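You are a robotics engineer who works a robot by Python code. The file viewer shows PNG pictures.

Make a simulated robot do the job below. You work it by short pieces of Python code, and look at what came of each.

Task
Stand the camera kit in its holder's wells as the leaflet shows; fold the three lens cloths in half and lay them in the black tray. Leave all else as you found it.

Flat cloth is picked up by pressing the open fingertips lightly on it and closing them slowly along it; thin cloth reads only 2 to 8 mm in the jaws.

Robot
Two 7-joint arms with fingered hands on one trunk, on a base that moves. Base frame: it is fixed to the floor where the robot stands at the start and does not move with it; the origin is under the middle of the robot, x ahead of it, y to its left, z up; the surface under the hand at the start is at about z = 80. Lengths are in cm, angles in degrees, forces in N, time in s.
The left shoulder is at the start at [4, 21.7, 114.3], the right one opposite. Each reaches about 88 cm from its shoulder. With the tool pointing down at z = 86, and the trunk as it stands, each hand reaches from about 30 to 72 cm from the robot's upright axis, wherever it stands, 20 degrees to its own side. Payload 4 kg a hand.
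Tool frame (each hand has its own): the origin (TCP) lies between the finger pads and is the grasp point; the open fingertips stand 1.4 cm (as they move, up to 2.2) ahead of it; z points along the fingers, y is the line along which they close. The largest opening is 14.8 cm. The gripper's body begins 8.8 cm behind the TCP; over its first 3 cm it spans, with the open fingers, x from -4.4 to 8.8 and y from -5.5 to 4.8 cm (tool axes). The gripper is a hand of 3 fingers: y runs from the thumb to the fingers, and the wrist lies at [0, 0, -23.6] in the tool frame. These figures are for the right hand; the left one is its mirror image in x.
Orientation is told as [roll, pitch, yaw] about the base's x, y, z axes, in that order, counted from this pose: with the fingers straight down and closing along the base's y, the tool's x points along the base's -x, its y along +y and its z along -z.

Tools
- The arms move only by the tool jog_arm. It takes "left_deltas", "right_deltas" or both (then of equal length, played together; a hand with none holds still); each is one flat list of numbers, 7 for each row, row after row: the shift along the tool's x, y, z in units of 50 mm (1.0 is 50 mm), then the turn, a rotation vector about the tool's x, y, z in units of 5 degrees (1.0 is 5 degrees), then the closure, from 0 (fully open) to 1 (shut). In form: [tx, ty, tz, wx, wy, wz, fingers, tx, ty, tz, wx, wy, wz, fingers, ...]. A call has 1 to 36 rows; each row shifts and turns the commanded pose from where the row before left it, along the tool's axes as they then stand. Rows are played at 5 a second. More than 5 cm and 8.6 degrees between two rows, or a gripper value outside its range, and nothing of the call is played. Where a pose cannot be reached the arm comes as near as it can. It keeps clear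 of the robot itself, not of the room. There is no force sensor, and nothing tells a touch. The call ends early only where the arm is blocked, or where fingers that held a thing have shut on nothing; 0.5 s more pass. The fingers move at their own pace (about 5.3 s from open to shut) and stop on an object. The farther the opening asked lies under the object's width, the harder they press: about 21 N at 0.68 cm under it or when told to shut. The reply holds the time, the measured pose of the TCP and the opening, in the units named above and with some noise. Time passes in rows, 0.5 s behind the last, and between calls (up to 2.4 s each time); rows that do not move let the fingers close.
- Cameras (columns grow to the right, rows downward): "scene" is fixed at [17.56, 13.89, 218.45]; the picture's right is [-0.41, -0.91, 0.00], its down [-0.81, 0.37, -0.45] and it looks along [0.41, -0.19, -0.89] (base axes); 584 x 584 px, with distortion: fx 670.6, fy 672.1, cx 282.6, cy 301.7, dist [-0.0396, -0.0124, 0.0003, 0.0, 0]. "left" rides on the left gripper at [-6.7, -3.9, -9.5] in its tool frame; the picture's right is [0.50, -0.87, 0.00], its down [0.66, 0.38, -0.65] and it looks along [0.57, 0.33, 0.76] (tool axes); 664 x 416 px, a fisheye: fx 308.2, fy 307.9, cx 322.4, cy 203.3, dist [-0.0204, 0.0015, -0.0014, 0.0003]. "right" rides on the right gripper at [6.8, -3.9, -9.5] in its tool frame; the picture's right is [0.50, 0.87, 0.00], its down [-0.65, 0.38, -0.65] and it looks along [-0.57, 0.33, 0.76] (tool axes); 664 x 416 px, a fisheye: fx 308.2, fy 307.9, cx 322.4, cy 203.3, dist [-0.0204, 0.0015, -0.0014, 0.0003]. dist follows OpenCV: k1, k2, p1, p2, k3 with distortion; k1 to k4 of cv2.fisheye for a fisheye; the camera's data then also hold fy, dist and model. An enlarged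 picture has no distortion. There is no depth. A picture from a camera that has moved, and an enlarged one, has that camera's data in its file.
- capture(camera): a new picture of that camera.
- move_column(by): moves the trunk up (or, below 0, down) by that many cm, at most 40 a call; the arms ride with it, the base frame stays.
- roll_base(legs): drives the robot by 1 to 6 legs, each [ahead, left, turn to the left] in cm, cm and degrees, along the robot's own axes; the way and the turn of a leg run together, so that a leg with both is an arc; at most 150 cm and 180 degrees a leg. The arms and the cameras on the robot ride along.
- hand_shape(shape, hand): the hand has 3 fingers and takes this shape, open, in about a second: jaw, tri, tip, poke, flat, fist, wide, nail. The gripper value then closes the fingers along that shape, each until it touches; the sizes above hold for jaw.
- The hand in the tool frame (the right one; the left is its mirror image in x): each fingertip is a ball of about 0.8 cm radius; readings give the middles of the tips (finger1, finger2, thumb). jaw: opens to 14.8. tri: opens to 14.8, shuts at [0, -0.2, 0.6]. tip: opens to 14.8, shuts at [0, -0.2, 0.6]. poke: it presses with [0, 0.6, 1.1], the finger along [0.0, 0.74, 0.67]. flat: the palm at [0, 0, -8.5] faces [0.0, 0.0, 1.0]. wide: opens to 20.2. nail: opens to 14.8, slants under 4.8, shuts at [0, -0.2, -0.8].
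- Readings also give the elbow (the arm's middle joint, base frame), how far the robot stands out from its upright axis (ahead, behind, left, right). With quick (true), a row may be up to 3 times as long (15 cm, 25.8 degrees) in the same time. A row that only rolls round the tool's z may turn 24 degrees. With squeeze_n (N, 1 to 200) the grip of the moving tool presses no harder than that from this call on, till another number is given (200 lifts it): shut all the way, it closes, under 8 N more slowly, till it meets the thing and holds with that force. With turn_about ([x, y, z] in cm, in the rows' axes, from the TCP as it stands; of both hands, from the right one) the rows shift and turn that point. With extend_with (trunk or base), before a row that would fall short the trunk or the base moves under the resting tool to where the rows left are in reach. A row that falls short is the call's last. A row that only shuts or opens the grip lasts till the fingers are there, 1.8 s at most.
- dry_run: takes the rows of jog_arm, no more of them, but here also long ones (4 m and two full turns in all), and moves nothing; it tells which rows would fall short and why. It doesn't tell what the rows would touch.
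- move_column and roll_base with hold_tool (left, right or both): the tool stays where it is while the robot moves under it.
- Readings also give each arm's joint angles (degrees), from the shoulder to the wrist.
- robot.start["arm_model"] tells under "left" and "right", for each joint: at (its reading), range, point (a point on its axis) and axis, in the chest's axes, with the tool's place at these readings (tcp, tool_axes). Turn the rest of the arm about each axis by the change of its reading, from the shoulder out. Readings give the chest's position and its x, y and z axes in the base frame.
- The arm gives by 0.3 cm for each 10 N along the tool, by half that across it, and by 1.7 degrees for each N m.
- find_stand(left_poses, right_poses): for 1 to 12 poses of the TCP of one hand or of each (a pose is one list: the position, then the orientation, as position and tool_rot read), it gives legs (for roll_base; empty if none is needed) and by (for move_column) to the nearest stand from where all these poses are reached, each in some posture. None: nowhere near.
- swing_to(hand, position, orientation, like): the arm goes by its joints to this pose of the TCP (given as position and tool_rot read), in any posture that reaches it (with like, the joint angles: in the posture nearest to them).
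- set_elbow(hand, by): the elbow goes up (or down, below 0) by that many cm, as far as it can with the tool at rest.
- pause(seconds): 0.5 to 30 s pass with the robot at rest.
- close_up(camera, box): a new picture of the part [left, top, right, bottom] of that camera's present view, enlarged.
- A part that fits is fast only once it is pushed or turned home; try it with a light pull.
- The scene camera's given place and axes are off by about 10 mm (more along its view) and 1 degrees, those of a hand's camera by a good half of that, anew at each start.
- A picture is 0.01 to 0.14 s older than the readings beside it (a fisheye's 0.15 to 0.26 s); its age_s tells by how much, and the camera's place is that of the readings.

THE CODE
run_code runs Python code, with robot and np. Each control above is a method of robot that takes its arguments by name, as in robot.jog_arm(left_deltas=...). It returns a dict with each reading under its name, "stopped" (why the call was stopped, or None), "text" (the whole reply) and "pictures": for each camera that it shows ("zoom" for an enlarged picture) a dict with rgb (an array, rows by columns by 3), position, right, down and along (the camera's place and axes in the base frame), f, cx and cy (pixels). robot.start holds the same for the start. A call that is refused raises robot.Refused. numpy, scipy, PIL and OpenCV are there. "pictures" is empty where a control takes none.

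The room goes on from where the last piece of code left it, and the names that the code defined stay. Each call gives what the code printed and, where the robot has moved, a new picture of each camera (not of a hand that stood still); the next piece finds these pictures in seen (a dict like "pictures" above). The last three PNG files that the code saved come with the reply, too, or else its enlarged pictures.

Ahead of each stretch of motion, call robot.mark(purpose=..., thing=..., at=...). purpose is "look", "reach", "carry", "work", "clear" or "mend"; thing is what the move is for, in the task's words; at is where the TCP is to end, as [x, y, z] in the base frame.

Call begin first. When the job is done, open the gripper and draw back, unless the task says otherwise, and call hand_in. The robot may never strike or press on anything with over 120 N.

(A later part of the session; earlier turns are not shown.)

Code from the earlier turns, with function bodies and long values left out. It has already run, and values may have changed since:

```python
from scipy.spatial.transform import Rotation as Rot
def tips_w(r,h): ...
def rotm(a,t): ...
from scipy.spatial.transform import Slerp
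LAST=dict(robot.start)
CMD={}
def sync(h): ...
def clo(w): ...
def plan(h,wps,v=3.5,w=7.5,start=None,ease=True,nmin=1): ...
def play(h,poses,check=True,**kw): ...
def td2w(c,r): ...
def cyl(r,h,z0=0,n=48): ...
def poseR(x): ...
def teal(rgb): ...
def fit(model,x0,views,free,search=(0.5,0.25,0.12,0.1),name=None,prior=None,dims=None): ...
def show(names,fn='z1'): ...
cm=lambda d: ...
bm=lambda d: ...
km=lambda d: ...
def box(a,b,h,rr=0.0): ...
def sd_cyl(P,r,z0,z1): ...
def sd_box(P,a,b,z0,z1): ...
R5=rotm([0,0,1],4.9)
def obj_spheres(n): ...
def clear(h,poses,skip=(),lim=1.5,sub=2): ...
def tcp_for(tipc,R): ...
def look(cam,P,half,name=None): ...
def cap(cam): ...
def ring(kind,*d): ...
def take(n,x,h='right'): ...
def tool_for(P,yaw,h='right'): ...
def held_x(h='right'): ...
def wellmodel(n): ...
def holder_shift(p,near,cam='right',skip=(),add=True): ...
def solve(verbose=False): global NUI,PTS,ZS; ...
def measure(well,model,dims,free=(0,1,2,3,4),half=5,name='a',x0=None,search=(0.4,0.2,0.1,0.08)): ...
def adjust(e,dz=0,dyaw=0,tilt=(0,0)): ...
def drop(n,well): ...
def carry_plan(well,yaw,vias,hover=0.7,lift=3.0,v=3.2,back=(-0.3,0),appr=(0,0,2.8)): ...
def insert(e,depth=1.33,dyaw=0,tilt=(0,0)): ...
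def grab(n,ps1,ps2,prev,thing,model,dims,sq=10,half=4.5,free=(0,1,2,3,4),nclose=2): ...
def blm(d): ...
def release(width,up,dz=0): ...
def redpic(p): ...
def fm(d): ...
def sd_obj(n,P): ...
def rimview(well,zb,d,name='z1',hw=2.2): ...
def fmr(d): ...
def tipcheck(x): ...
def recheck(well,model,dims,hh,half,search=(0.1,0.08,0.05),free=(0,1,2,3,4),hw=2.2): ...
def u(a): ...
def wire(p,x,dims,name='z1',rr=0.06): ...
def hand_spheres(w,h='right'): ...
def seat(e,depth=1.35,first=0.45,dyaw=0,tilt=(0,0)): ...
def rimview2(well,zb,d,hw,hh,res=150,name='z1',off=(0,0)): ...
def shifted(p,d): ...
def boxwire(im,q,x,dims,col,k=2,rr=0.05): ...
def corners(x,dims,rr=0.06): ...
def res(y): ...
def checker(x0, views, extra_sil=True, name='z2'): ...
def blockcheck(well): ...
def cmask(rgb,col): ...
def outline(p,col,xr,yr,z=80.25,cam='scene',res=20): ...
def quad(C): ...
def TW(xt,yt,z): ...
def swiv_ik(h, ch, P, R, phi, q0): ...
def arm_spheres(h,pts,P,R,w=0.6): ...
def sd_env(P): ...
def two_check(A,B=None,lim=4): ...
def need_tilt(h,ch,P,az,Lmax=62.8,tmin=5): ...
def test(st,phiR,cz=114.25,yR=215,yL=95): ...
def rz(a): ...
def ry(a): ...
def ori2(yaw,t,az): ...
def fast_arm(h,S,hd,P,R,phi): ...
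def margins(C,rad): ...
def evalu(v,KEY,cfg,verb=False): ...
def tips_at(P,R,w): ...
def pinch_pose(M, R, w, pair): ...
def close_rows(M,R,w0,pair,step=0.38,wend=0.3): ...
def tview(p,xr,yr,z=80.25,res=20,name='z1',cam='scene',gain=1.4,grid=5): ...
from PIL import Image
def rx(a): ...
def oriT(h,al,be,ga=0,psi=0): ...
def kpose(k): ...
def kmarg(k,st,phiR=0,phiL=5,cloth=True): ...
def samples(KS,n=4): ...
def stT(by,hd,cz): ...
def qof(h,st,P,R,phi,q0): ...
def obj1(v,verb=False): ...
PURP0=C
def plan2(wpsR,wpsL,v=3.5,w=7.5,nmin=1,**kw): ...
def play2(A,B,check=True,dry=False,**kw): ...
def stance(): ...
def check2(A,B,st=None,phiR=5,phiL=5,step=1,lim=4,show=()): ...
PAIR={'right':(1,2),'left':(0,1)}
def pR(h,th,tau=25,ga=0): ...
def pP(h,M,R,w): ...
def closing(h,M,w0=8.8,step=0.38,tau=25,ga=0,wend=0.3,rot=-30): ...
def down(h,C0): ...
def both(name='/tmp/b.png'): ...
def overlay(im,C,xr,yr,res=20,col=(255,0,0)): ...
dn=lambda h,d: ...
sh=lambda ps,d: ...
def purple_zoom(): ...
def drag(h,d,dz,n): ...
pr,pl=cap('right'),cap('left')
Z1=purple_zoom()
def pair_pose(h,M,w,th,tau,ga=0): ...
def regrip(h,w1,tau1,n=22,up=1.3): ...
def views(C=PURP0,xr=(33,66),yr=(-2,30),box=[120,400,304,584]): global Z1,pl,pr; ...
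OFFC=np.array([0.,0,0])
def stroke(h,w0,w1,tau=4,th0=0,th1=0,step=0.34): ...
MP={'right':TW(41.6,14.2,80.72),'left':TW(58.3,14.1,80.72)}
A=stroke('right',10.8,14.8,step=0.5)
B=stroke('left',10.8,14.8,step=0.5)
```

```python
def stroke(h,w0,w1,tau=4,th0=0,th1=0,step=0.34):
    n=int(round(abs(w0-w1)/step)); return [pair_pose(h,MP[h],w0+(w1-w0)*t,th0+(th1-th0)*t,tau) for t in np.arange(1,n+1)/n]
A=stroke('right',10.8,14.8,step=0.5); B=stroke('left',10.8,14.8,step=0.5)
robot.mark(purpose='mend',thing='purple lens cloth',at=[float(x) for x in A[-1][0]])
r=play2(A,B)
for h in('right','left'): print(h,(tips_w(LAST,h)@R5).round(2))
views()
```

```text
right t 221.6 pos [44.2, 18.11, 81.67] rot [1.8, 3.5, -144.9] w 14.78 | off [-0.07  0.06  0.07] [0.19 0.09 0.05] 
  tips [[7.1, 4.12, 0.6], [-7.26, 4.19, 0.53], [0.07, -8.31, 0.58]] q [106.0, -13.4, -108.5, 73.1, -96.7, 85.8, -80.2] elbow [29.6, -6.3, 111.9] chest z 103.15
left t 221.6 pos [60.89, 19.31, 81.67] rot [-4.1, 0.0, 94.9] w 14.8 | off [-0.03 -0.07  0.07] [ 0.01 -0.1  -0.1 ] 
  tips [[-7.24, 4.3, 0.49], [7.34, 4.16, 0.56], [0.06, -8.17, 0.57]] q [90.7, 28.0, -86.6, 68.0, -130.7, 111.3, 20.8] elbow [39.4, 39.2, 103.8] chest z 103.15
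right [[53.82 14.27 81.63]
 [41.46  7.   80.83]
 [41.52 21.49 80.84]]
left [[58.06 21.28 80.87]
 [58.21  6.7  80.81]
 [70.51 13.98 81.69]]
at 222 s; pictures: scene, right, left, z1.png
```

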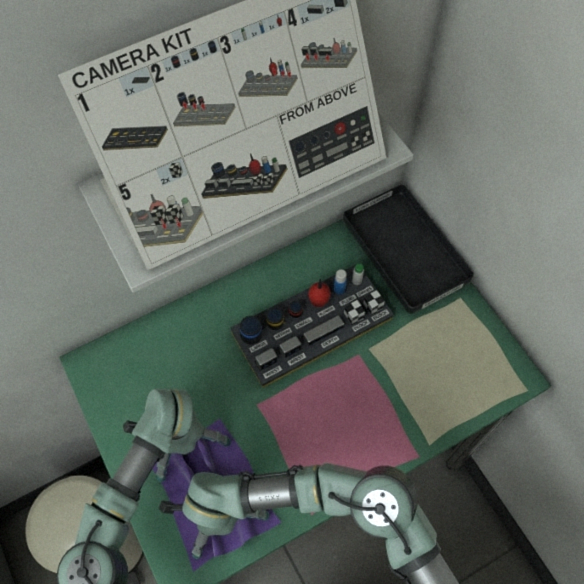

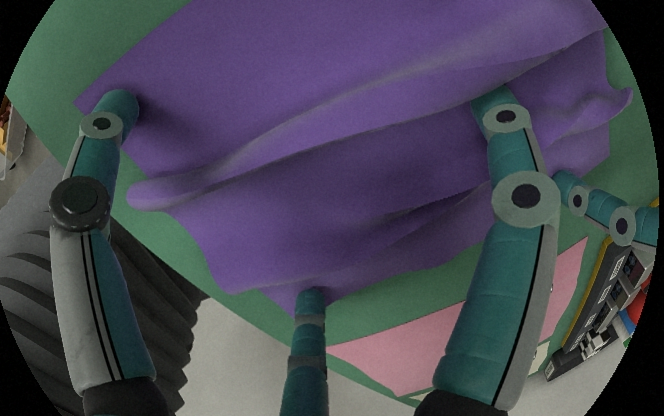

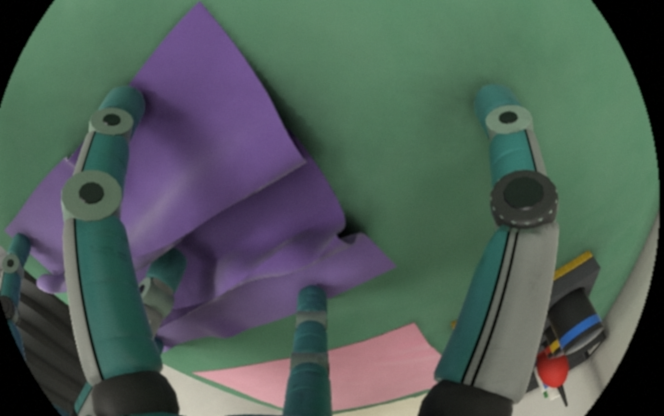

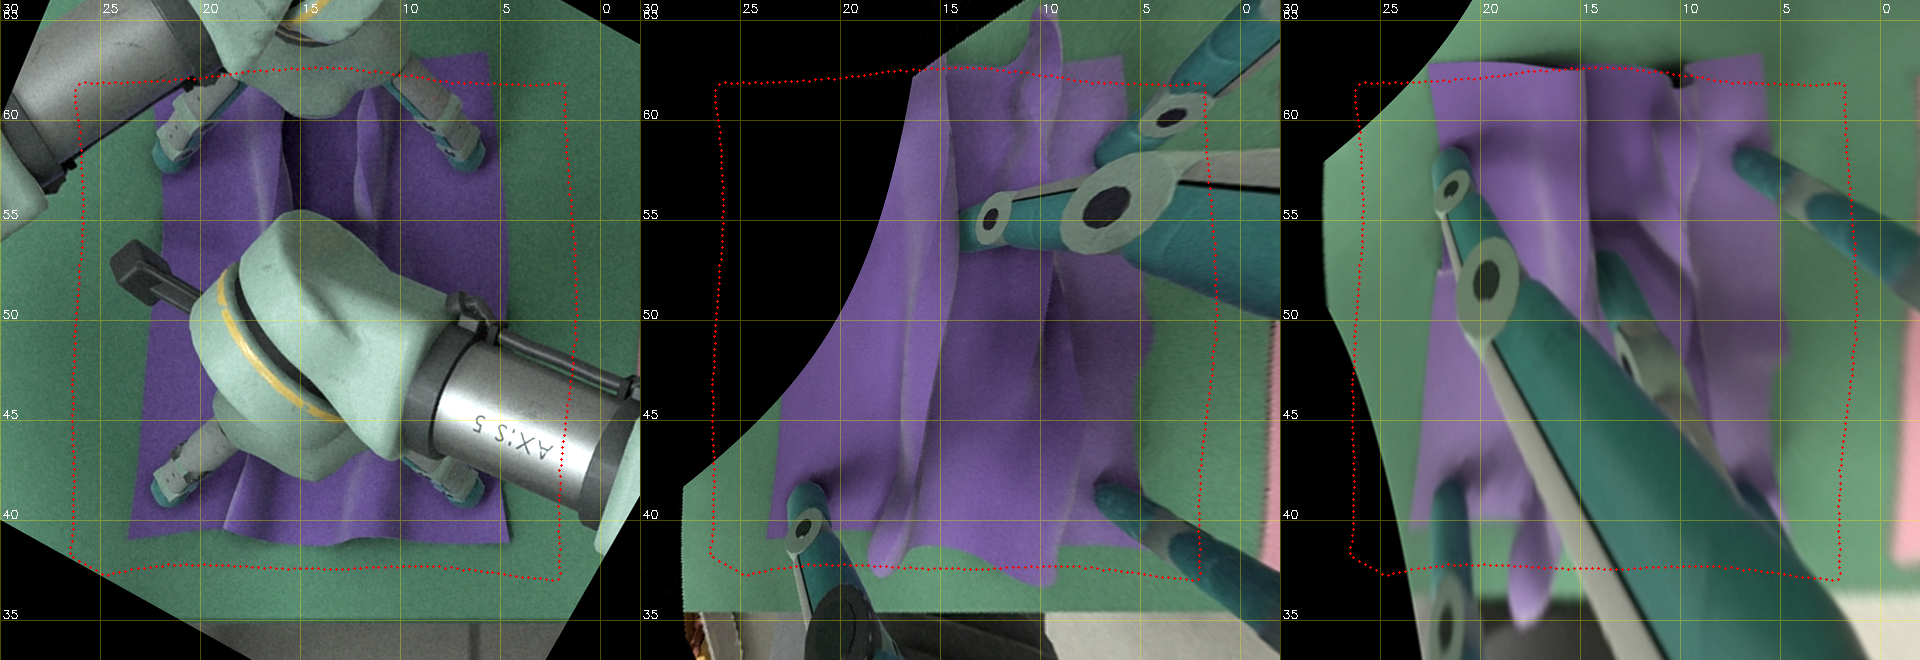

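```python
def tip_idx(R,azs):
    t=tips_at(np.zeros(3),R,10); a=np.degrees(np.arctan2(*(t-t.mean(0))[:,1::-1].T))
    return tuple(int(np.argmin(abs((a-x+180)%360-180))) for x in azs)
def ppose(M,yaw,tau,az,w):
    R=ori2(yaw,tau,az); pr_=tip_idx(R,(az+120,az-120)); return (pinch_pose(M,R,w,pr_),R,clo(w))
SL0=ppose(TW(50.8,20.3,80.65),65,4,95,14.8); SR0=ppose(TW(50.8,7.2,80.65),245,4,275,14.8)
up=np.array([0,0,1.])
wR=[(CMD['right'][0]+4*up+[0,-1,0],ori2(218,4,0),0),(SR0[0]+4.2*up+[-0.7,1.5,0],ori2(241,4,280),0),(SR0[0]+1.2*up,SR0[1],0),(SR0[0],SR0[1],0)]
wL=[(CMD['left'][0]+4*up+[0,1,0],ori2(92,4,10),0),(SL0[0]+4.2*up+[1.2,-1,0],ori2(69,4,90),0),(SL0[0]+1.2*up,SL0[1],0),(SL0[0],SL0[1],0)]
A,B=plan2(wR,wL,v=2.4); ey=R5[:,1]
for t in np.arange(1,10)/9:
    A.append((SR0[0]-4.3*t*ey,SR0[1],0)); B.append((SL0[0]+4.5*t*ey,SL0[1],0))
check2(A,B,step=1,phiR=25)
for i in range(0,len(A),2): print(i,(tips_at(*A[i][:2],14.8)@R5).round(1).tolist(),(tips_at(*B[i][:2],14.8)@R5).round(1).tolist())
```

```text
19 qR [ 103.   -2. -111.   64. -100.   96. -134.] eR [ 30.6 -14.  110.2] qL [  99.   55.  -99.  105. -123.  110.    1.] eL [ 32.3  54.3 106.4]
rows 20 {'arms': (-0.4, 'cam', 'palm', 5)} [(9, 0, array([ 105.,  -14., -107.,   72.,  -98.,   89.,  -82.])), (39, 18, array([  98.,   54.,  -99.,  105., -123.,  110.,    1.]))]
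0 [[53.9, 14.2, 82.8], [41.7, 6.9, 82.0], [41.5, 21.1, 82.0]] [[58.2, 7.3, 82.2], [58.4, 21.5, 82.2], [70.6, 14.2, 83.1]]
2 [[53.8, 13.6, 85.5], [42.2, 5.5, 84.9], [41.0, 19.6, 84.7]] [[57.4, 9.1, 84.7], [58.8, 23.3, 84.9], [70.3, 15.0, 85.5]]
4 [[55.4, 11.5, 85.3], [45.1, 1.6, 85.3], [41.7, 15.4, 84.7]] [[52.7, 12.8, 84.7], [56.1, 26.6, 85.3], [66.3, 16.8, 85.3]]
6 [[57.3, 8.8, 85.0], [48.8, -2.6, 85.6], [43.2, 10.5, 84.8]] [[47.1, 16.9, 84.7], [52.4, 30.1, 85.6], [61.2, 19.0, 85.1]]
8 [[57.9, 7.2, 82.8], [50.6, -4.9, 83.6], [43.7, 7.4, 82.7]] [[44.0, 19.9, 83.2], [50.8, 32.4, 84.1], [58.2, 20.3, 83.2]]
10 [[57.9, 7.2, 80.6], [50.8, -5.1, 81.5], [43.7, 7.2, 80.6]] [[43.7, 20.3, 80.6], [50.8, 32.6, 81.5], [57.9, 20.3, 80.6]]
12 [[57.9, 6.3, 80.6], [50.8, -6.0, 81.5], [43.7, 6.2, 80.6]] [[43.7, 21.3, 80.6], [50.8, 33.6, 81.5], [57.9, 21.3, 80.6]]
14 [[57.9, 5.3, 80.6], [50.8, -7.0, 81.5], [43.7, 5.3, 80.6]] [[43.7, 22.3, 80.6], [50.8, 34.6, 81.5], [57.9, 22.3, 80.6]]
16 [[57.9, 4.3, 80.6], [50.8, -7.9, 81.5], [43.7, 4.3, 80.6]] [[43.7, 23.3, 80.6], [50.8, 35.6, 81.5], [57.9, 23.3, 80.6]]
18 [[57.9, 3.4, 80.6], [50.8, -8.9, 81.5], [43.7, 3.4, 80.6]] [[43.7, 24.3, 80.6], [50.8, 36.6, 81.5], [57.9, 24.3, 80.6]]
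at 222 s; pictures: none, as the robot has not moved
```

```python
wR=[(CMD['right'][0]+4*up+[0,-1.5,0],ori2(218,4,0),0),(TW(47,4.8,85.9),ori2(232,4,310),0),(SR0[0]+2.5*up,SR0[1],0),(SR0[0],SR0[1],0)]
wL=[(CMD['left'][0]+4*up+[0,1.5,0],ori2(92,4,10),0),(TW(57,24,85.9),ori2(78,4,60),0),(SL0[0]+2.5*up+[0.4,0,0],SL0[1],0),(SL0[0],SL0[1],0)]
A,B=plan2(wR,wL,v=2.4)
for t in np.arange(1,10)/9:
    A.append((SR0[0]-4.3*t*ey,SR0[1],0)); B.append((SL0[0]+4.5*t*ey,SL0[1],0))
check2(A,B,step=1,phiR=25)
n0=len(A)-9
mn=min(two_check(*[(lambda S,N:(S[:,:3]@p[1].T+p[0],S[:,3],N))(*hand_spheres(14.8,h)) for h,p in (('right',a),('left',b))],lim=20)['arms'][0] for a,b in zip(A,B)); print(mn)
if mn>1.5:
    robot.mark(purpose='mend',thing='purple lens cloth',at=[float(x) for x in A[-1][0]])
    r=play2(A,B)
    for h in('right','left'): print(h,(tips_w(LAST,h)@R5).round(2))
    views()
```

```text
20 qR [ 103.   -2. -111.   64. -100.   96. -134.] eR [ 30.6 -14.  110.2] qL [  99.   55.  -99.  105. -123.  110.    1.] eL [ 32.3  54.3 106.4]
rows 21 {'arms': (1.2, 'f30.0', 'f150.0', 3)} [(9, 0, array([ 105.,  -14., -107.,   72.,  -98.,   89.,  -82.])), (39, 19, array([  98.,   54.,  -99.,  105., -123.,  110.,    1.]))]
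1.2
at 222 s; pictures: none, as the robot has not moved
```

```python
wR=[(CMD['right'][0]+4*up+[-0.8,-1.5,0],ori2(218,4,0),0),(TW(45,4.8,85.9),ori2(230,4,310),0),(SR0[0]+3*up+[-0.6,0,0],SR0[1],0),(SR0[0],SR0[1],0)]
A,B=plan2(wR,wL,v=2.4)
for t in np.arange(1,10)/9:
    A.append((SR0[0]-4.3*t*ey,SR0[1],0)); B.append((SL0[0]+4.5*t*ey,SL0[1],0))
def hands_gap(A,B):
    return min(two_check(*[(lambda S,N:(S[:,:3]@p[1].T+p[0],S[:,3],N))(*hand_spheres(14.8*(1-p[2]),h)) for h,p in (('right',a),('left',b))],lim=40)['arms'] for a,b in zip(A,B))
mn=hands_gap(A,B); print(mn,len(A))
if mn[0]>1.5:
    robot.mark(purpose='mend',thing='purple lens cloth',at=[float(x) for x in A[-1][0]])
    r=play2(A,B)
    for h in('right','left'): print(h,(tips_w(LAST,h)@R5).round(2))
    views()
```

```text
(2.2, 'f30.0', 'f150.0') 21
right t 226.5 pos [50.74, 3.29, 81.68] rot [1.8, -3.4, -115.0] w 14.8 | off [0.02 0.09 0.15] [0.14 0.16 0.05] 
  tips [[7.1, 4.12, 0.6], [-7.05, 4.08, 0.65], [-0.06, -8.21, 0.55]] q [105.7, -2.9, -116.2, 63.8, -93.3, 91.5, -134.5] elbow [29.7, -13.1, 111.8] chest z 103.15
left t 226.5 pos [48.13, 33.01, 81.69] rot [1.8, -3.5, 64.8] w 14.66 | off [-0.01 -0.07  0.16] [-0.05 -0.2  -0.15] 
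  tips [[-7.09, 4.05, 0.56], [6.94, 4.13, 0.59], [0.06, -8.17, 0.57]] q [95.9, 54.6, -94.1, 105.2, -126.1, 114.1, -0.2] elbow [32.3, 54.7, 105.4] chest z 103.15
right [[57.94  3.   80.79]
 [50.86 -9.23 81.58]
 [43.68  2.93 80.88]]
left [[50.82 36.96 81.69]
 [43.73 24.89 80.81]
 [57.82 24.68 80.86]]
at 227 s; pictures: scene, right, left, z1.png
```

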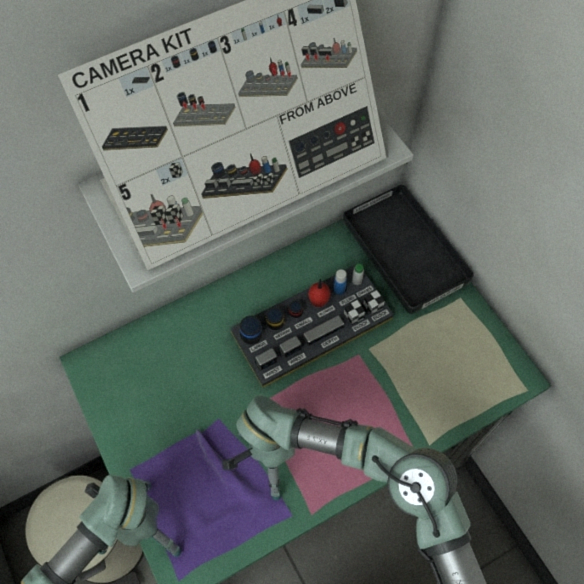

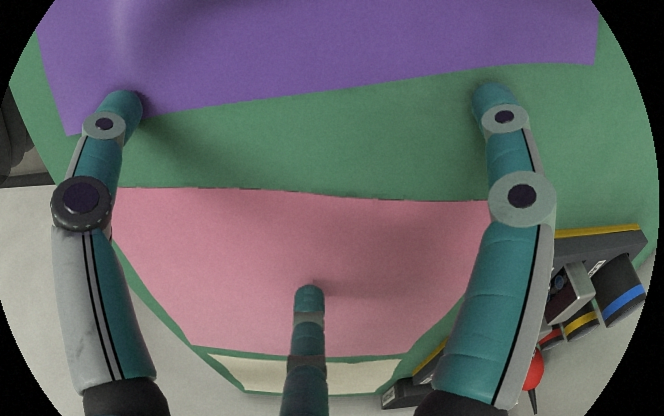

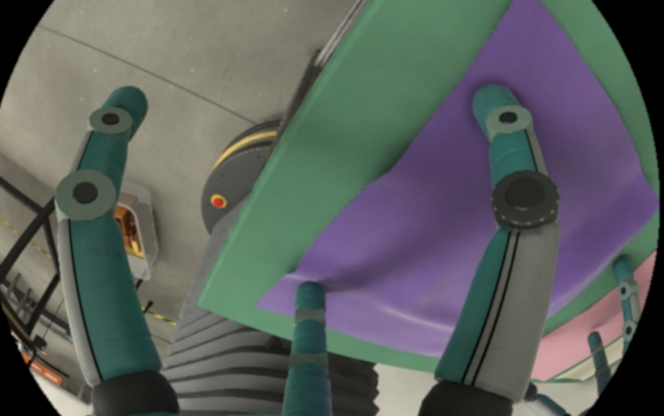

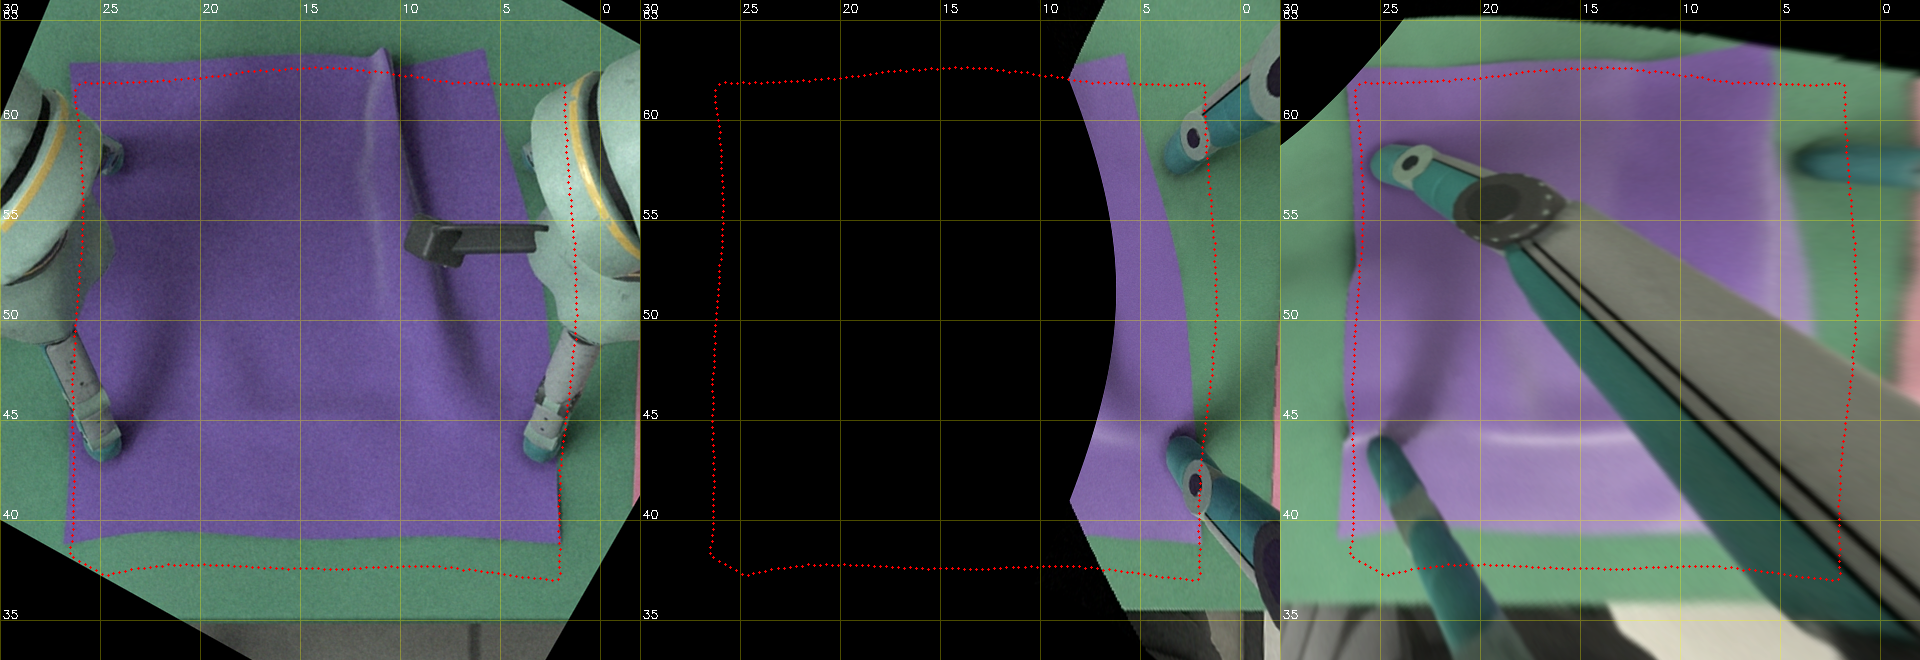

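```python
Rr=rotm(R5[:,1],2.0)@SR0[1]
t=tips_at(np.zeros(3),Rr,14.8); print((t@R5).round(2))
i=int(np.argmax((t@R5)[:,0])); P1=TW(59.5,7.5,80.6)-t[i]
A=plan('right',[(CMD['right'][0]+1.1*up+1.0*ey,None,0),(P1+1.1*up-0.7*ey,Rr,0),(P1,Rr,0)],v=1.6)
A+=[(P1-5.0*s*ey,Rr,0) for s in np.arange(1,10)/9]
B=[tuple(CMD['left'])]*len(A); print(hands_gap(A,B),len(A))
robot.mark(purpose='mend',thing='purple lens cloth',at=[float(x) for x in A[-1][0]])
r=play('right',A); print((tips_w(LAST,'right')@R5).round(2))
views()
```

```text
[[ 7.06  4.06 -1.13]
 [ 0.01 -8.22 -0.03]
 [-7.14  4.04 -0.64]]
(8.5, 'cam', 'palm') 15
right t 230.2 pos [52.53, 3.06, 81.92] rot [0.6, -4.2, -114.7] w 14.77 | off [0.15 0.14 0.19] [ 0.1  -0.41  0.27] 
  tips [[7.1, 4.12, 0.6], [-7.05, 4.08, 0.65], [-0.06, -8.21, 0.55]] q [104.4, -6.1, -117.6, 53.8, -91.8, 95.5, -143.1] elbow [30.1, -11.2, 110.9] chest z 103.15
[[59.66  2.65 80.84]
 [52.66 -9.61 81.83]
 [45.41  2.52 81.29]]
at 230 s; pictures: scene, right, z1.png
```

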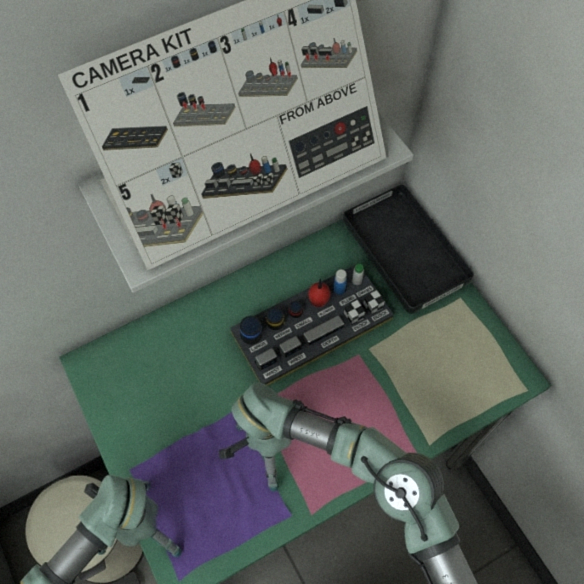

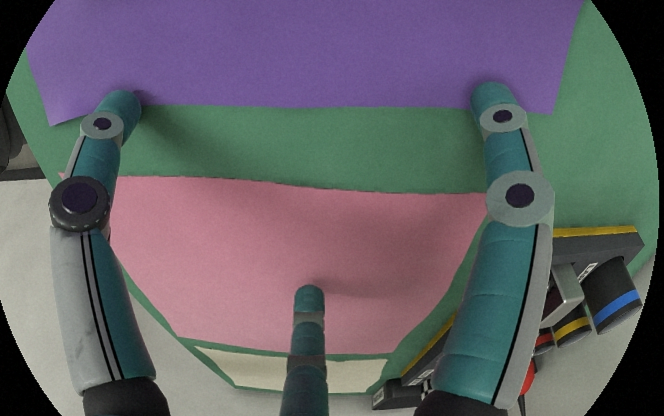

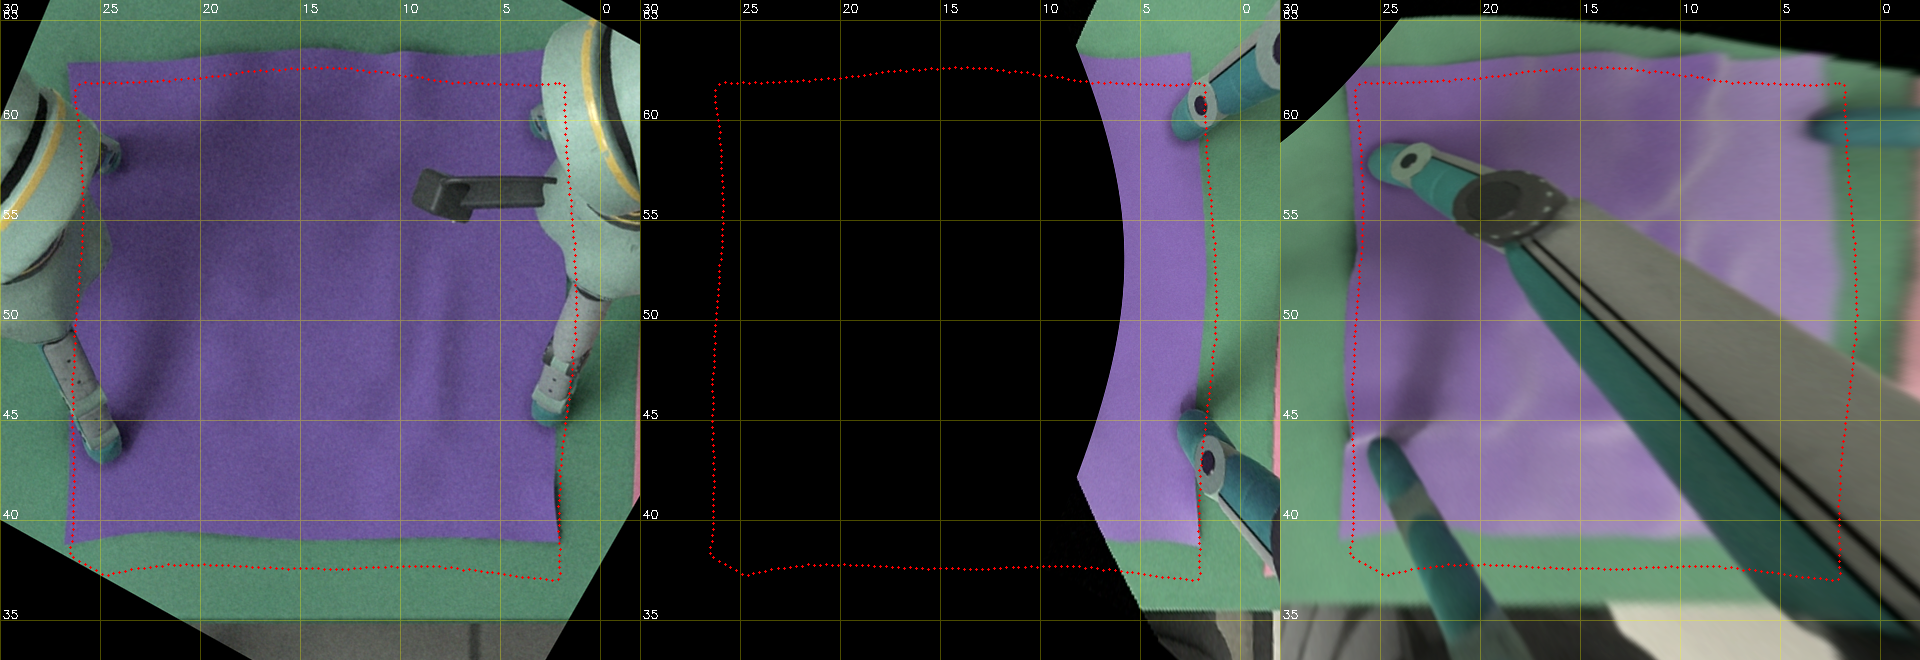

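```python
GY={'right':185,'left':5}
def gpose(h,M,tau=4,ga=0):
    sg=1 if h=='left' else -1
    R=ori2(GY[h]+ga,tau,5+90*sg+ga); i=tip_idx(R,(5-90*sg+ga,))[0]
    return (M-tips_at(np.zeros(3),R,14.8)[i],R,0.0)
def gather_rows(xt,yt,a0=3.4,a1=1.3,z=80.62,n=9):
    A=[gpose('right',TW(xt,yt-a,z)) for a in np.linspace(a0,a1,n+1)]; B=[gpose('left',TW(xt,yt+a,z)) for a in np.linspace(a0,a1,n+1)]
    return A,B
GA,GB=gather_rows(51.0,14.35)
wR=[(CMD['right'][0]+1.4*up,None,0),(GA[0][0]+1.5*up,GA[0][1],0),(GA[0][0],GA[0][1],0)]
wL=[(CMD['left'][0]+1.4*up,None,0),(GB[0][0]+1.5*up,GB[0][1],0),(GB[0][0],GB[0][1],0)]
A,B=plan2(wR,wL,v=1.5); A+=GA; B+=GB
print(hands_gap(A,B)); check2(A,B,phiR=25,step=2)
print([round(min(tips_at(*a[:2],14.8)[:,2].min(),tips_at(*b[:2],14.8)[:,2].min()),2) for a,b in zip(A,B)])
robot.mark(purpose='work',thing='purple lens cloth',at=[float(x) for x in A[-1][0]])
r=play2(A,B)
for h in('right','left'): print(h,(tips_w(LAST,h)@R5).round(2))
views()
```

```text
(0.8, 'f270.0', 'f270.0')
rows 22 {'arms': (1.3, 'f270.0', 'f270.0', 20)} [(13, 20, array([ 102.,  -10., -110.,   57., -100.,   98.,  -74.])), (39, 0, array([ 100.,   55., -100.,  105., -122.,  111.,    0.]))]
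[np.float64(81.5), np.float64(82.07), np.float64(82.1), np.float64(82.12), np.float64(82.13), np.float64(82.13), np.float64(82.13), np.float64(82.13), np.float64(82.12), np.float64(82.12), np.float64(81.25), np.float64(80.62), np.float64(80.62), np.float64(80.62), np.float64(80.62), np.float64(80.62), np.float64(80.62), np.float64(80.62), np.float64(80.62), np.float64(80.62), np.float64(80.62), np.float64(80.62)]
right t 235.3 pos [50.49, 9.29, 81.96] rot [3.9, 0.1, -174.8] w 14.8 | off [0.08 0.04 0.17] [ 0.11 -0.09  0.2 ] 
  tips [[7.1, 4.12, 0.6], [-7.05, 4.08, 0.65], [-0.06, -8.21, 0.55]] q [105.1, -10.8, -115.0, 57.5, -92.9, 93.6, -73.5] elbow [29.9, -8.1, 111.2] chest z 103.15
left t 235.3 pos [48.79, 28.2, 82.02] rot [3.8, -0.3, 5.0] w 14.74 | off [0.02 0.14 0.23] [-0.17 -0.32 -0.  ] 
  tips [[-7.09, 4.05, 0.56], [7.11, 4.2, 0.54], [0.02, -8.2, 0.76]] q [100.7, 47.2, -100.8, 102.7, -119.8, 108.1, -52.7] elbow [34.7, 50.9, 107.7] chest z 103.15
right [[58.22  0.83 81.65]
 [44.07  0.79 81.58]
 [51.   13.1  80.85]]
left [[58.1  28.02 81.77]
 [43.9  28.14 81.72]
 [51.02 15.8  80.72]]
at 235 s; pictures: scene, right, left, z1.png
```

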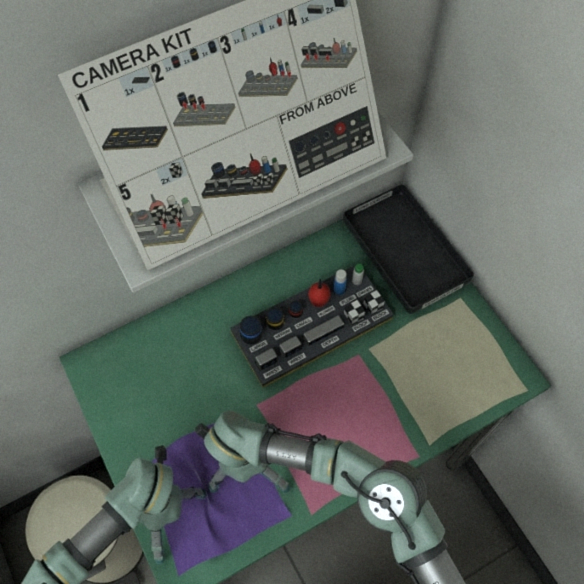

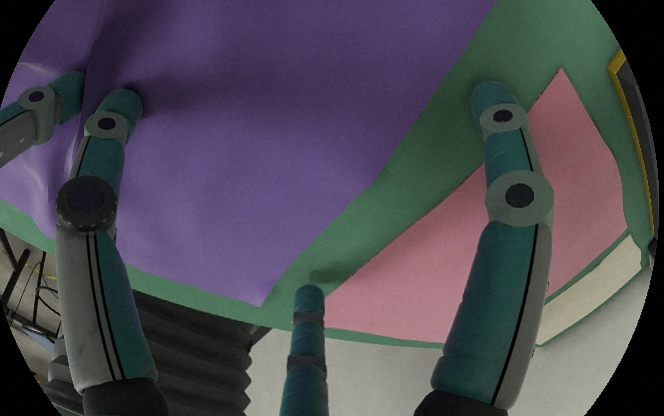

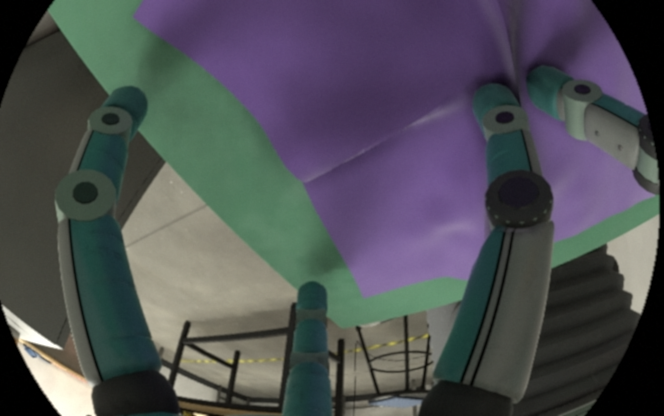

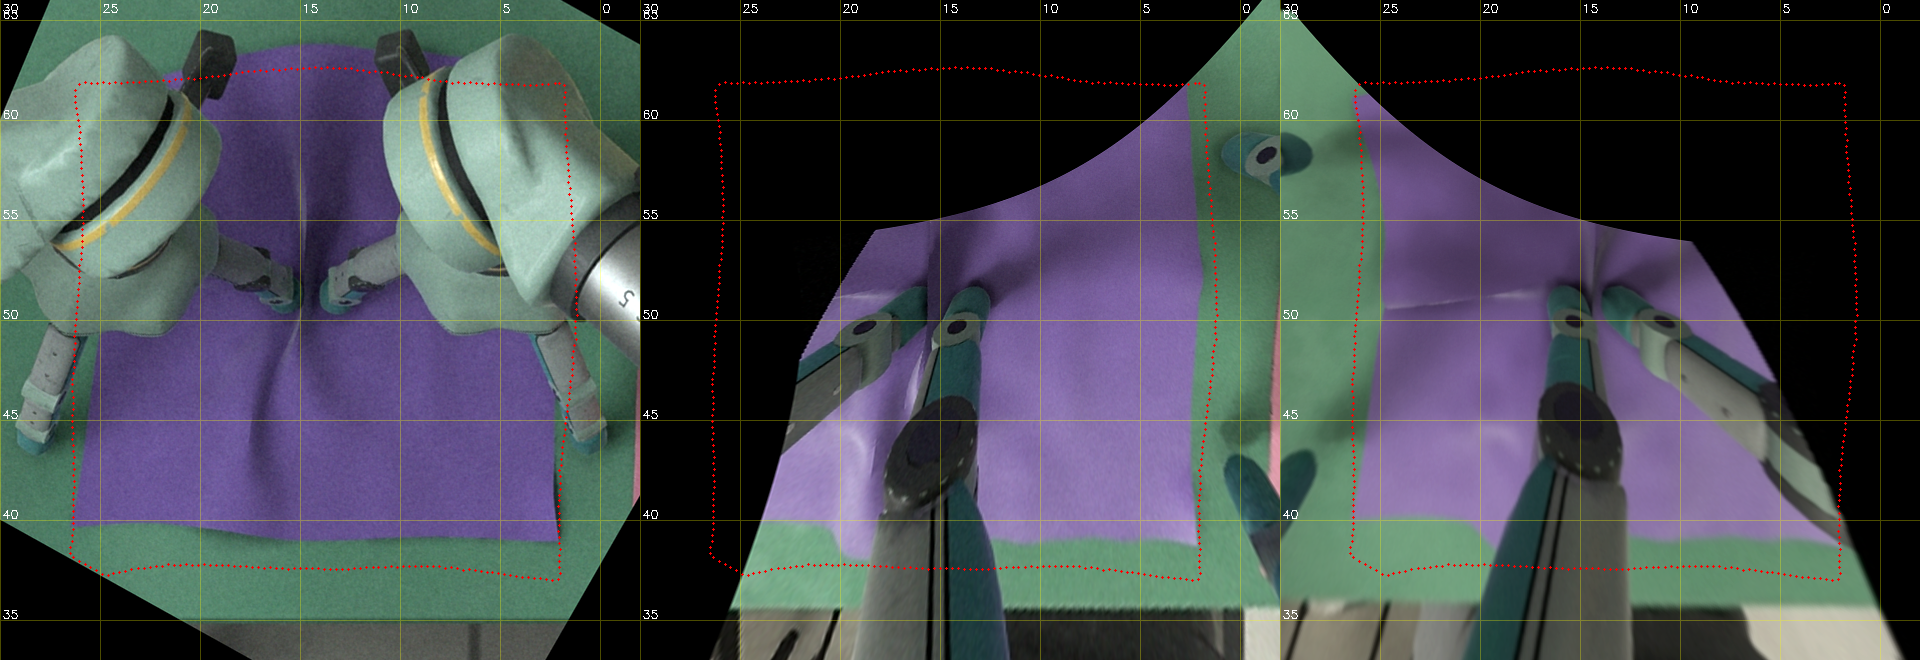

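```python
def hop(h,to,lift=1.6,v=2.2):
    P0=CMD[h][0]; d=to[0]-P0; d[2]=0
    return [(P0+lift*0.8*up+0.12*d,None,0),(to[0]+lift*up-0.15*d,to[1],0),(to[0],to[1],0)]
GA,GB=gather_rows(43.2,14.3,a0=4.0,a1=1.25,z=80.56,n=10)
wR=[(CMD['right'][0]+1.3*up-1.2*ey,None,0),(GA[0][0]+1.8*up+[1.2,0,0],None,0),(GA[0][0],None,0)]
wL=[(CMD['left'][0]+1.5*up+1.4*ey,None,0),(GB[0][0]+2.0*up+[1.2,0,0],None,0),(GB[0][0],None,0)]
A,B=plan2(wR,wL,v=2.0); A+=GA; B+=GB
print(hands_gap(A,B)); check2(A,B,phiR=25,step=2)
robot.mark(purpose='work',thing='purple lens cloth',at=[float(x) for x in A[-1][0]])
r=play2(A,B)
for h in('right','left'): print(h,(tips_w(LAST,h)@R5).round(2))
views()
```

```text
(0.7, 'f270.0', 'f270.0')
18 qR [ 106.   -3. -109.   84. -100.   92.  -53.] eR [ 30.1 -13.8 112.4] qL [  99.   51.  -98.  120. -121.  110.  -40.] eL [ 33.6  52.5 106.9]
rows 19 {'arms': (0.7, 'f270.0', 'f270.0', 18)} [(13, 0, array([ 103.,  -10., -110.,   57., -100.,   99.,  -74.])), (22, 8, array([ 100.,   56., -100.,  122., -121.,  110.,  -43.]))]
right t 239.8 pos [42.7, 8.51, 81.91] rot [3.7, 0.2, -174.8] w 14.8 | off [ 0.06 -0.08  0.18] [ 0.32 -0.17  0.2 ] 
  tips [[7.1, 4.12, 0.6], [-7.05, 4.08, 0.65], [-0.06, -8.21, 0.55]] q [108.8, -2.1, -111.9, 84.7, -95.8, 87.6, -53.0] elbow [29.1, -13.4, 113.9] chest z 103.15
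left t 239.8 pos [41.0, 27.47, 81.87] rot [3.9, -0.2, 5.1] w 14.72 | off [-0.    0.18  0.14] [-0.08 -0.21  0.1 ] 
  tips [[-7.09, 4.05, 0.56], [7.11, 4.2, 0.54], [0.0, -8.24, 0.66]] q [100.1, 50.9, -98.6, 120.6, -120.8, 109.5, -38.8] elbow [33.5, 52.8, 107.2] chest z 103.15
right [[50.39  0.72 81.6 ]
 [36.24  0.68 81.5 ]
 [43.17 12.99 80.83]]
left [[50.27 27.97 81.61]
 [36.07 28.07 81.59]
 [43.23 15.69 80.65]]
at 240 s; pictures: scene, right, left, z1.png
```

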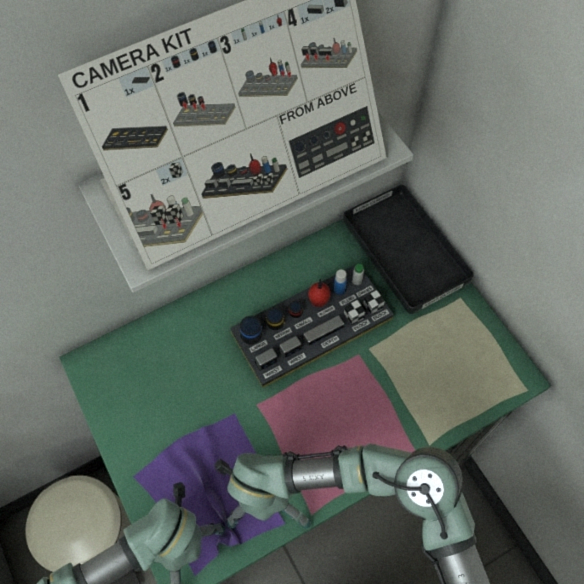

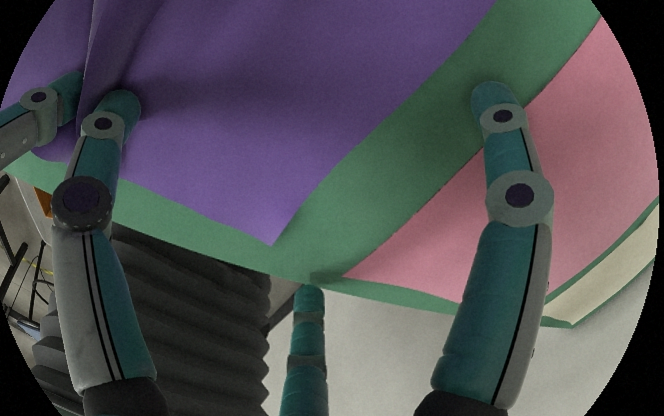

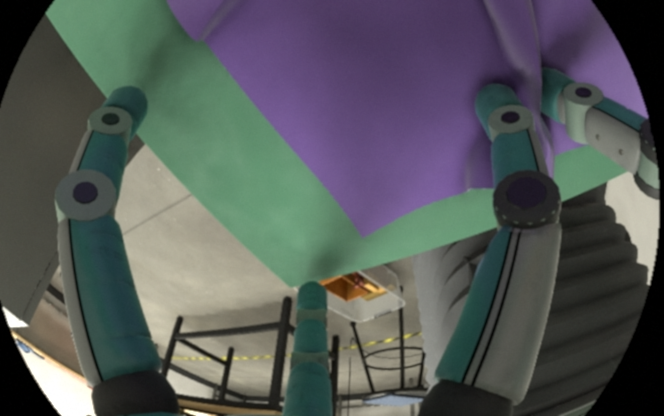

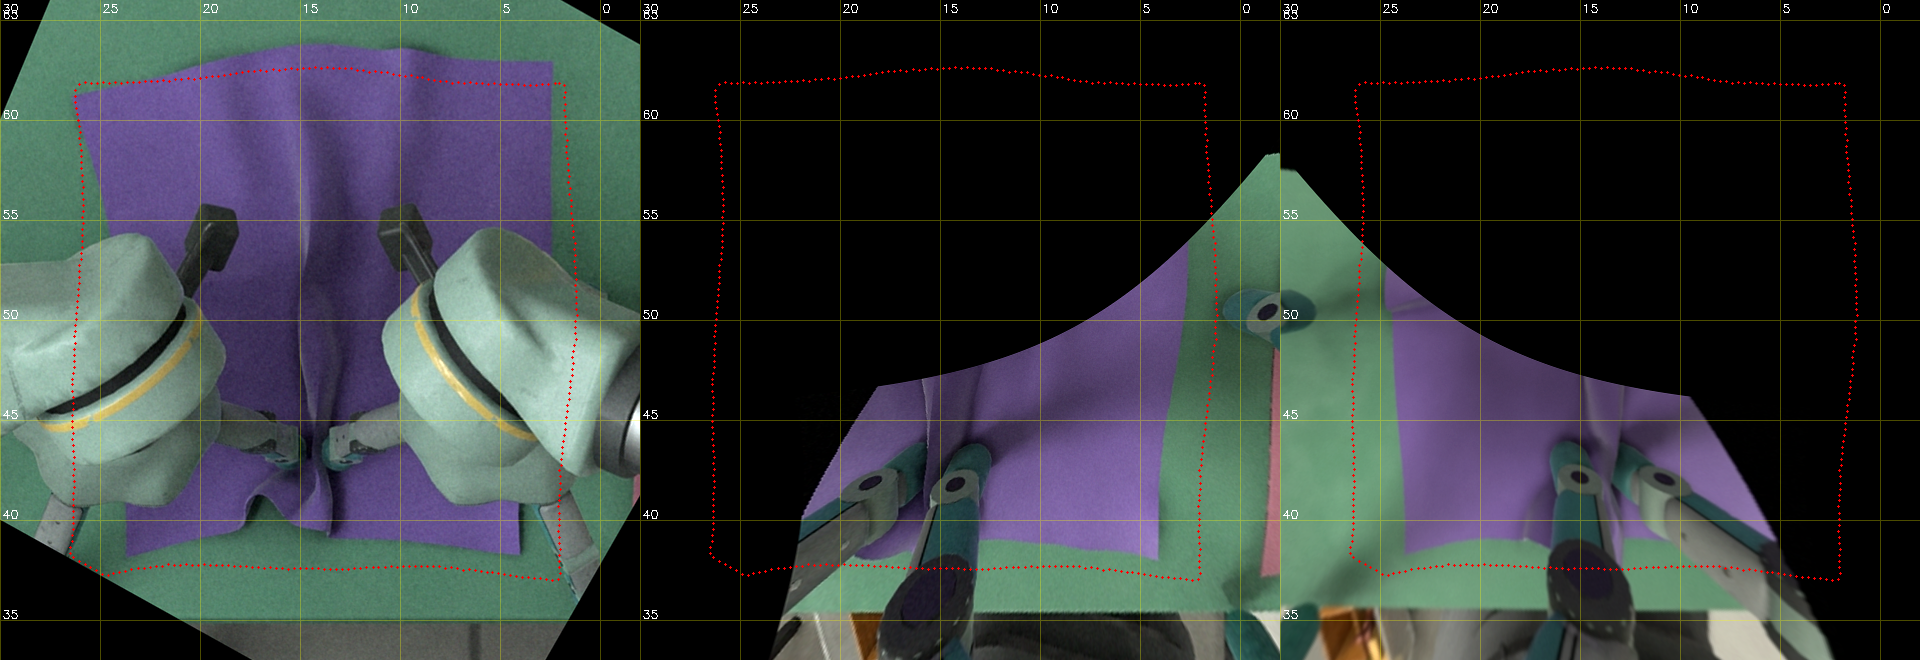

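```python
GA,GB=gather_rows(59.2,14.05,a0=3.8,a1=1.25,z=80.56,n=9)
wR=[(CMD['right'][0]+1.5*up-1.2*ey,None,0),(TW(51,2.0,84.2),None,0),(GA[0][0]+1.8*up+[-1.2,0,0],None,0),(GA[0][0],None,0)]
wL=[(CMD['left'][0]+1.5*up+1.2*ey,None,0),(TW(51,26.4,84.2),None,0),(GB[0][0]+1.8*up+[-1.2,0,0],None,0),(GB[0][0],None,0)]
A,B=plan2(wR,wL,v=2.6); A+=GA; B+=GB
print(hands_gap(A,B)); check2(A,B,phiR=25,step=2)
```

```text
(0.7, 'f270.0', 'f270.0')
18 qR [  97.  -31. -176.   11.  -34.   99. -106.] eR [ 29.3   1.2 104.3] qL [  96.   40.  -97.   79. -123.  111.  -71.] eL [ 37.2  46.3 106. ]
rows 19 {'arms': (0.7, 'f270.0', 'f270.0', 18), 'R:holder': (2.5, 'f30.0', 8), 'err': (np.float64(-1.2), 16), 'R:parts': (3.9, 'f30.0', 8)} [(-29, 18, array([  97.,  -31., -176.,   11.,  -34.,   99., -106.])), (23, 0, array([ 101.,   53.,  -99.,  121., -120.,  110.,  -41.]))]
at 240 s; pictures: none, as the robot has not moved
```

```python
def gather_rows(xt,yt,a0=3.4,a1=1.3,z=80.56,n=9,gaR=0,gaL=0):
    A=[gpose('right',TW(xt,yt-a,z),ga=gaR) for a in np.linspace(a0,a1,n+1)]; B=[gpose('left',TW(xt,yt+a,z),ga=gaL) for a in np.linspace(a0,a1,n+1)]
    return A,B
GA,GB=gather_rows(59.0,14.05,a0=3.8,a1=1.25,n=9,gaR=-48)
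print((tips_at(*GA[-1][:2],14.8)@R5).round(1))
wR=[(CMD['right'][0]+1.5*up-1.2*ey,None,0),(TW(47,2.6,84.2),gpose('right',np.zeros(3),ga=-22)[1],0),(GA[0][0]+1.8*up+[-0.7,0,0],GA[0][1],0),(GA[0][0],None,0)]
A,B=plan2(wR,wL,v=2.6); A+=GA; B+=GB
print(hands_gap(A,B)); check2(A,B,phiR=25,step=1); play2(A,B,dry=True)
for a in A[:11]: print((tips_at(*a[:2],14.8)@R5).round(1).tolist())
```

```text
[[54.7 -0.7 81.4]
 [45.1  9.8 81.4]
 [59.  12.8 80.6]]
(0.7, 'f270.0', 'f270.0')
19 qR [  98.  -20. -111.   35. -100.  106.  -40.] eR [ 30.3  -2.7 107.2] qL [  96.   41.  -97.   80. -123.  111.  -70.] eL [ 37.1  46.5 106. ]
rows 20 {'arms': (0.7, 'f270.0', 'f270.0', 19)} [(3, 19, array([  98.,  -20., -111.,   35., -100.,  106.,  -40.])), (23, 0, array([ 101.,   53.,  -99.,  121., -120.,  110.,  -41.]))]
every row is in reach
left fingertips at the last pose, as now bent (base frame): [[63.5, 33.2, 81.6], [49.4, 32.0, 81.5], [57.5, 20.4, 80.6]]
right fingertips at the last pose, as now bent (base frame): [[54.6, 4.0, 81.5], [44.2, 13.6, 81.5], [57.7, 17.8, 80.7]]
[[50.3, -0.1, 82.5], [36.1, -0.1, 82.5], [43.2, 12.2, 81.7]]
[[50.3, -1.3, 83.3], [36.2, -0.2, 83.3], [44.3, 11.5, 82.4]]
[[50.9, -2.5, 83.7], [37.0, 0.3, 83.7], [46.5, 10.9, 82.8]]
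[[51.7, -3.5, 83.9], [38.3, 1.0, 83.9], [48.9, 10.4, 83.0]]
[[52.3, -4.1, 83.9], [39.5, 2.0, 83.9], [51.2, 10.0, 83.0]]
[[53.0, -3.9, 83.8], [41.0, 3.7, 83.8], [53.6, 10.2, 82.9]]
[[53.6, -3.4, 83.6], [42.6, 5.6, 83.6], [55.9, 10.6, 82.8]]
[[53.9, -3.1, 83.3], [44.1, 7.1, 83.3], [57.9, 10.5, 82.5]]
[[54.4, -3.2, 82.4], [44.9, 7.3, 82.4], [58.7, 10.3, 81.5]]
[[54.7, -3.2, 81.4], [45.1, 7.3, 81.4], [59.0, 10.3, 80.6]]
[[54.7, -3.2, 81.4], [45.1, 7.3, 81.4], [59.0, 10.3, 80.6]]
at 240 s; pictures: scene
```

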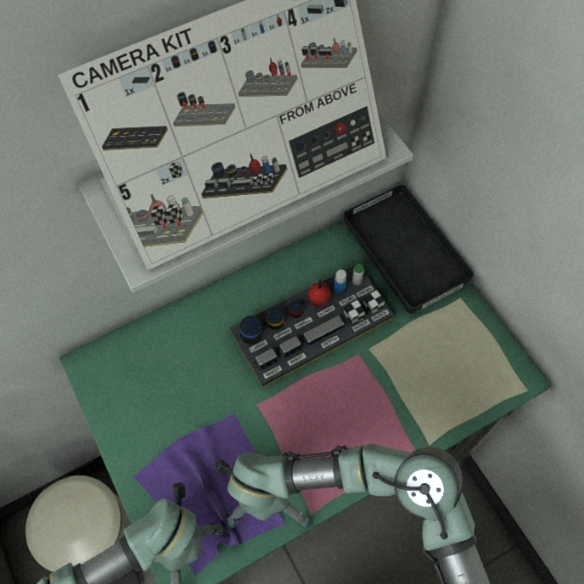

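```python
robot.mark(purpose='work',thing='purple lens cloth',at=[float(x) for x in A[-1][0]])
r=play2(A,B)
for h in('right','left'): print(h,(tips_w(LAST,h)@R5).round(2))
views()
```

```text
right t 244.4 pos [52.37, 11.82, 81.89] rot [3.8, 0.3, 136.9] w 14.72 | off [ 0.23 -0.02  0.16] [-0.06 -0.36 -0.1 ] 
  tips [[7.1, 4.12, 0.6], [-7.05, 4.08, 0.65], [-0.06, -8.21, 0.55]] q [101.4, -19.9, -117.3, 36.4, -91.0, 102.2, -39.6] elbow [29.7, -2.5, 108.5] chest z 103.15
left t 244.4 pos [56.8, 28.57, 81.9] rot [4.0, -0.2, 5.1] w 14.61 | off [0.03 0.18 0.17] [ 0.02 -0.2   0.1 ] 
  tips [[-7.09, 4.05, 0.56], [7.11, 4.2, 0.54], [-0.03, -8.19, 0.57]] q [100.2, 39.9, -103.1, 80.5, -117.8, 106.7, -67.1] elbow [36.8, 46.7, 107.8] chest z 103.15
right [[54.86 -0.75 81.6 ]
 [45.41  9.79 81.47]
 [59.21 12.8  80.8 ]]
left [[66.11 27.72 81.65]
 [51.91 27.82 81.63]
 [59.1  15.48 80.76]]
at 244 s; pictures: scene, right, left, z1.png
```

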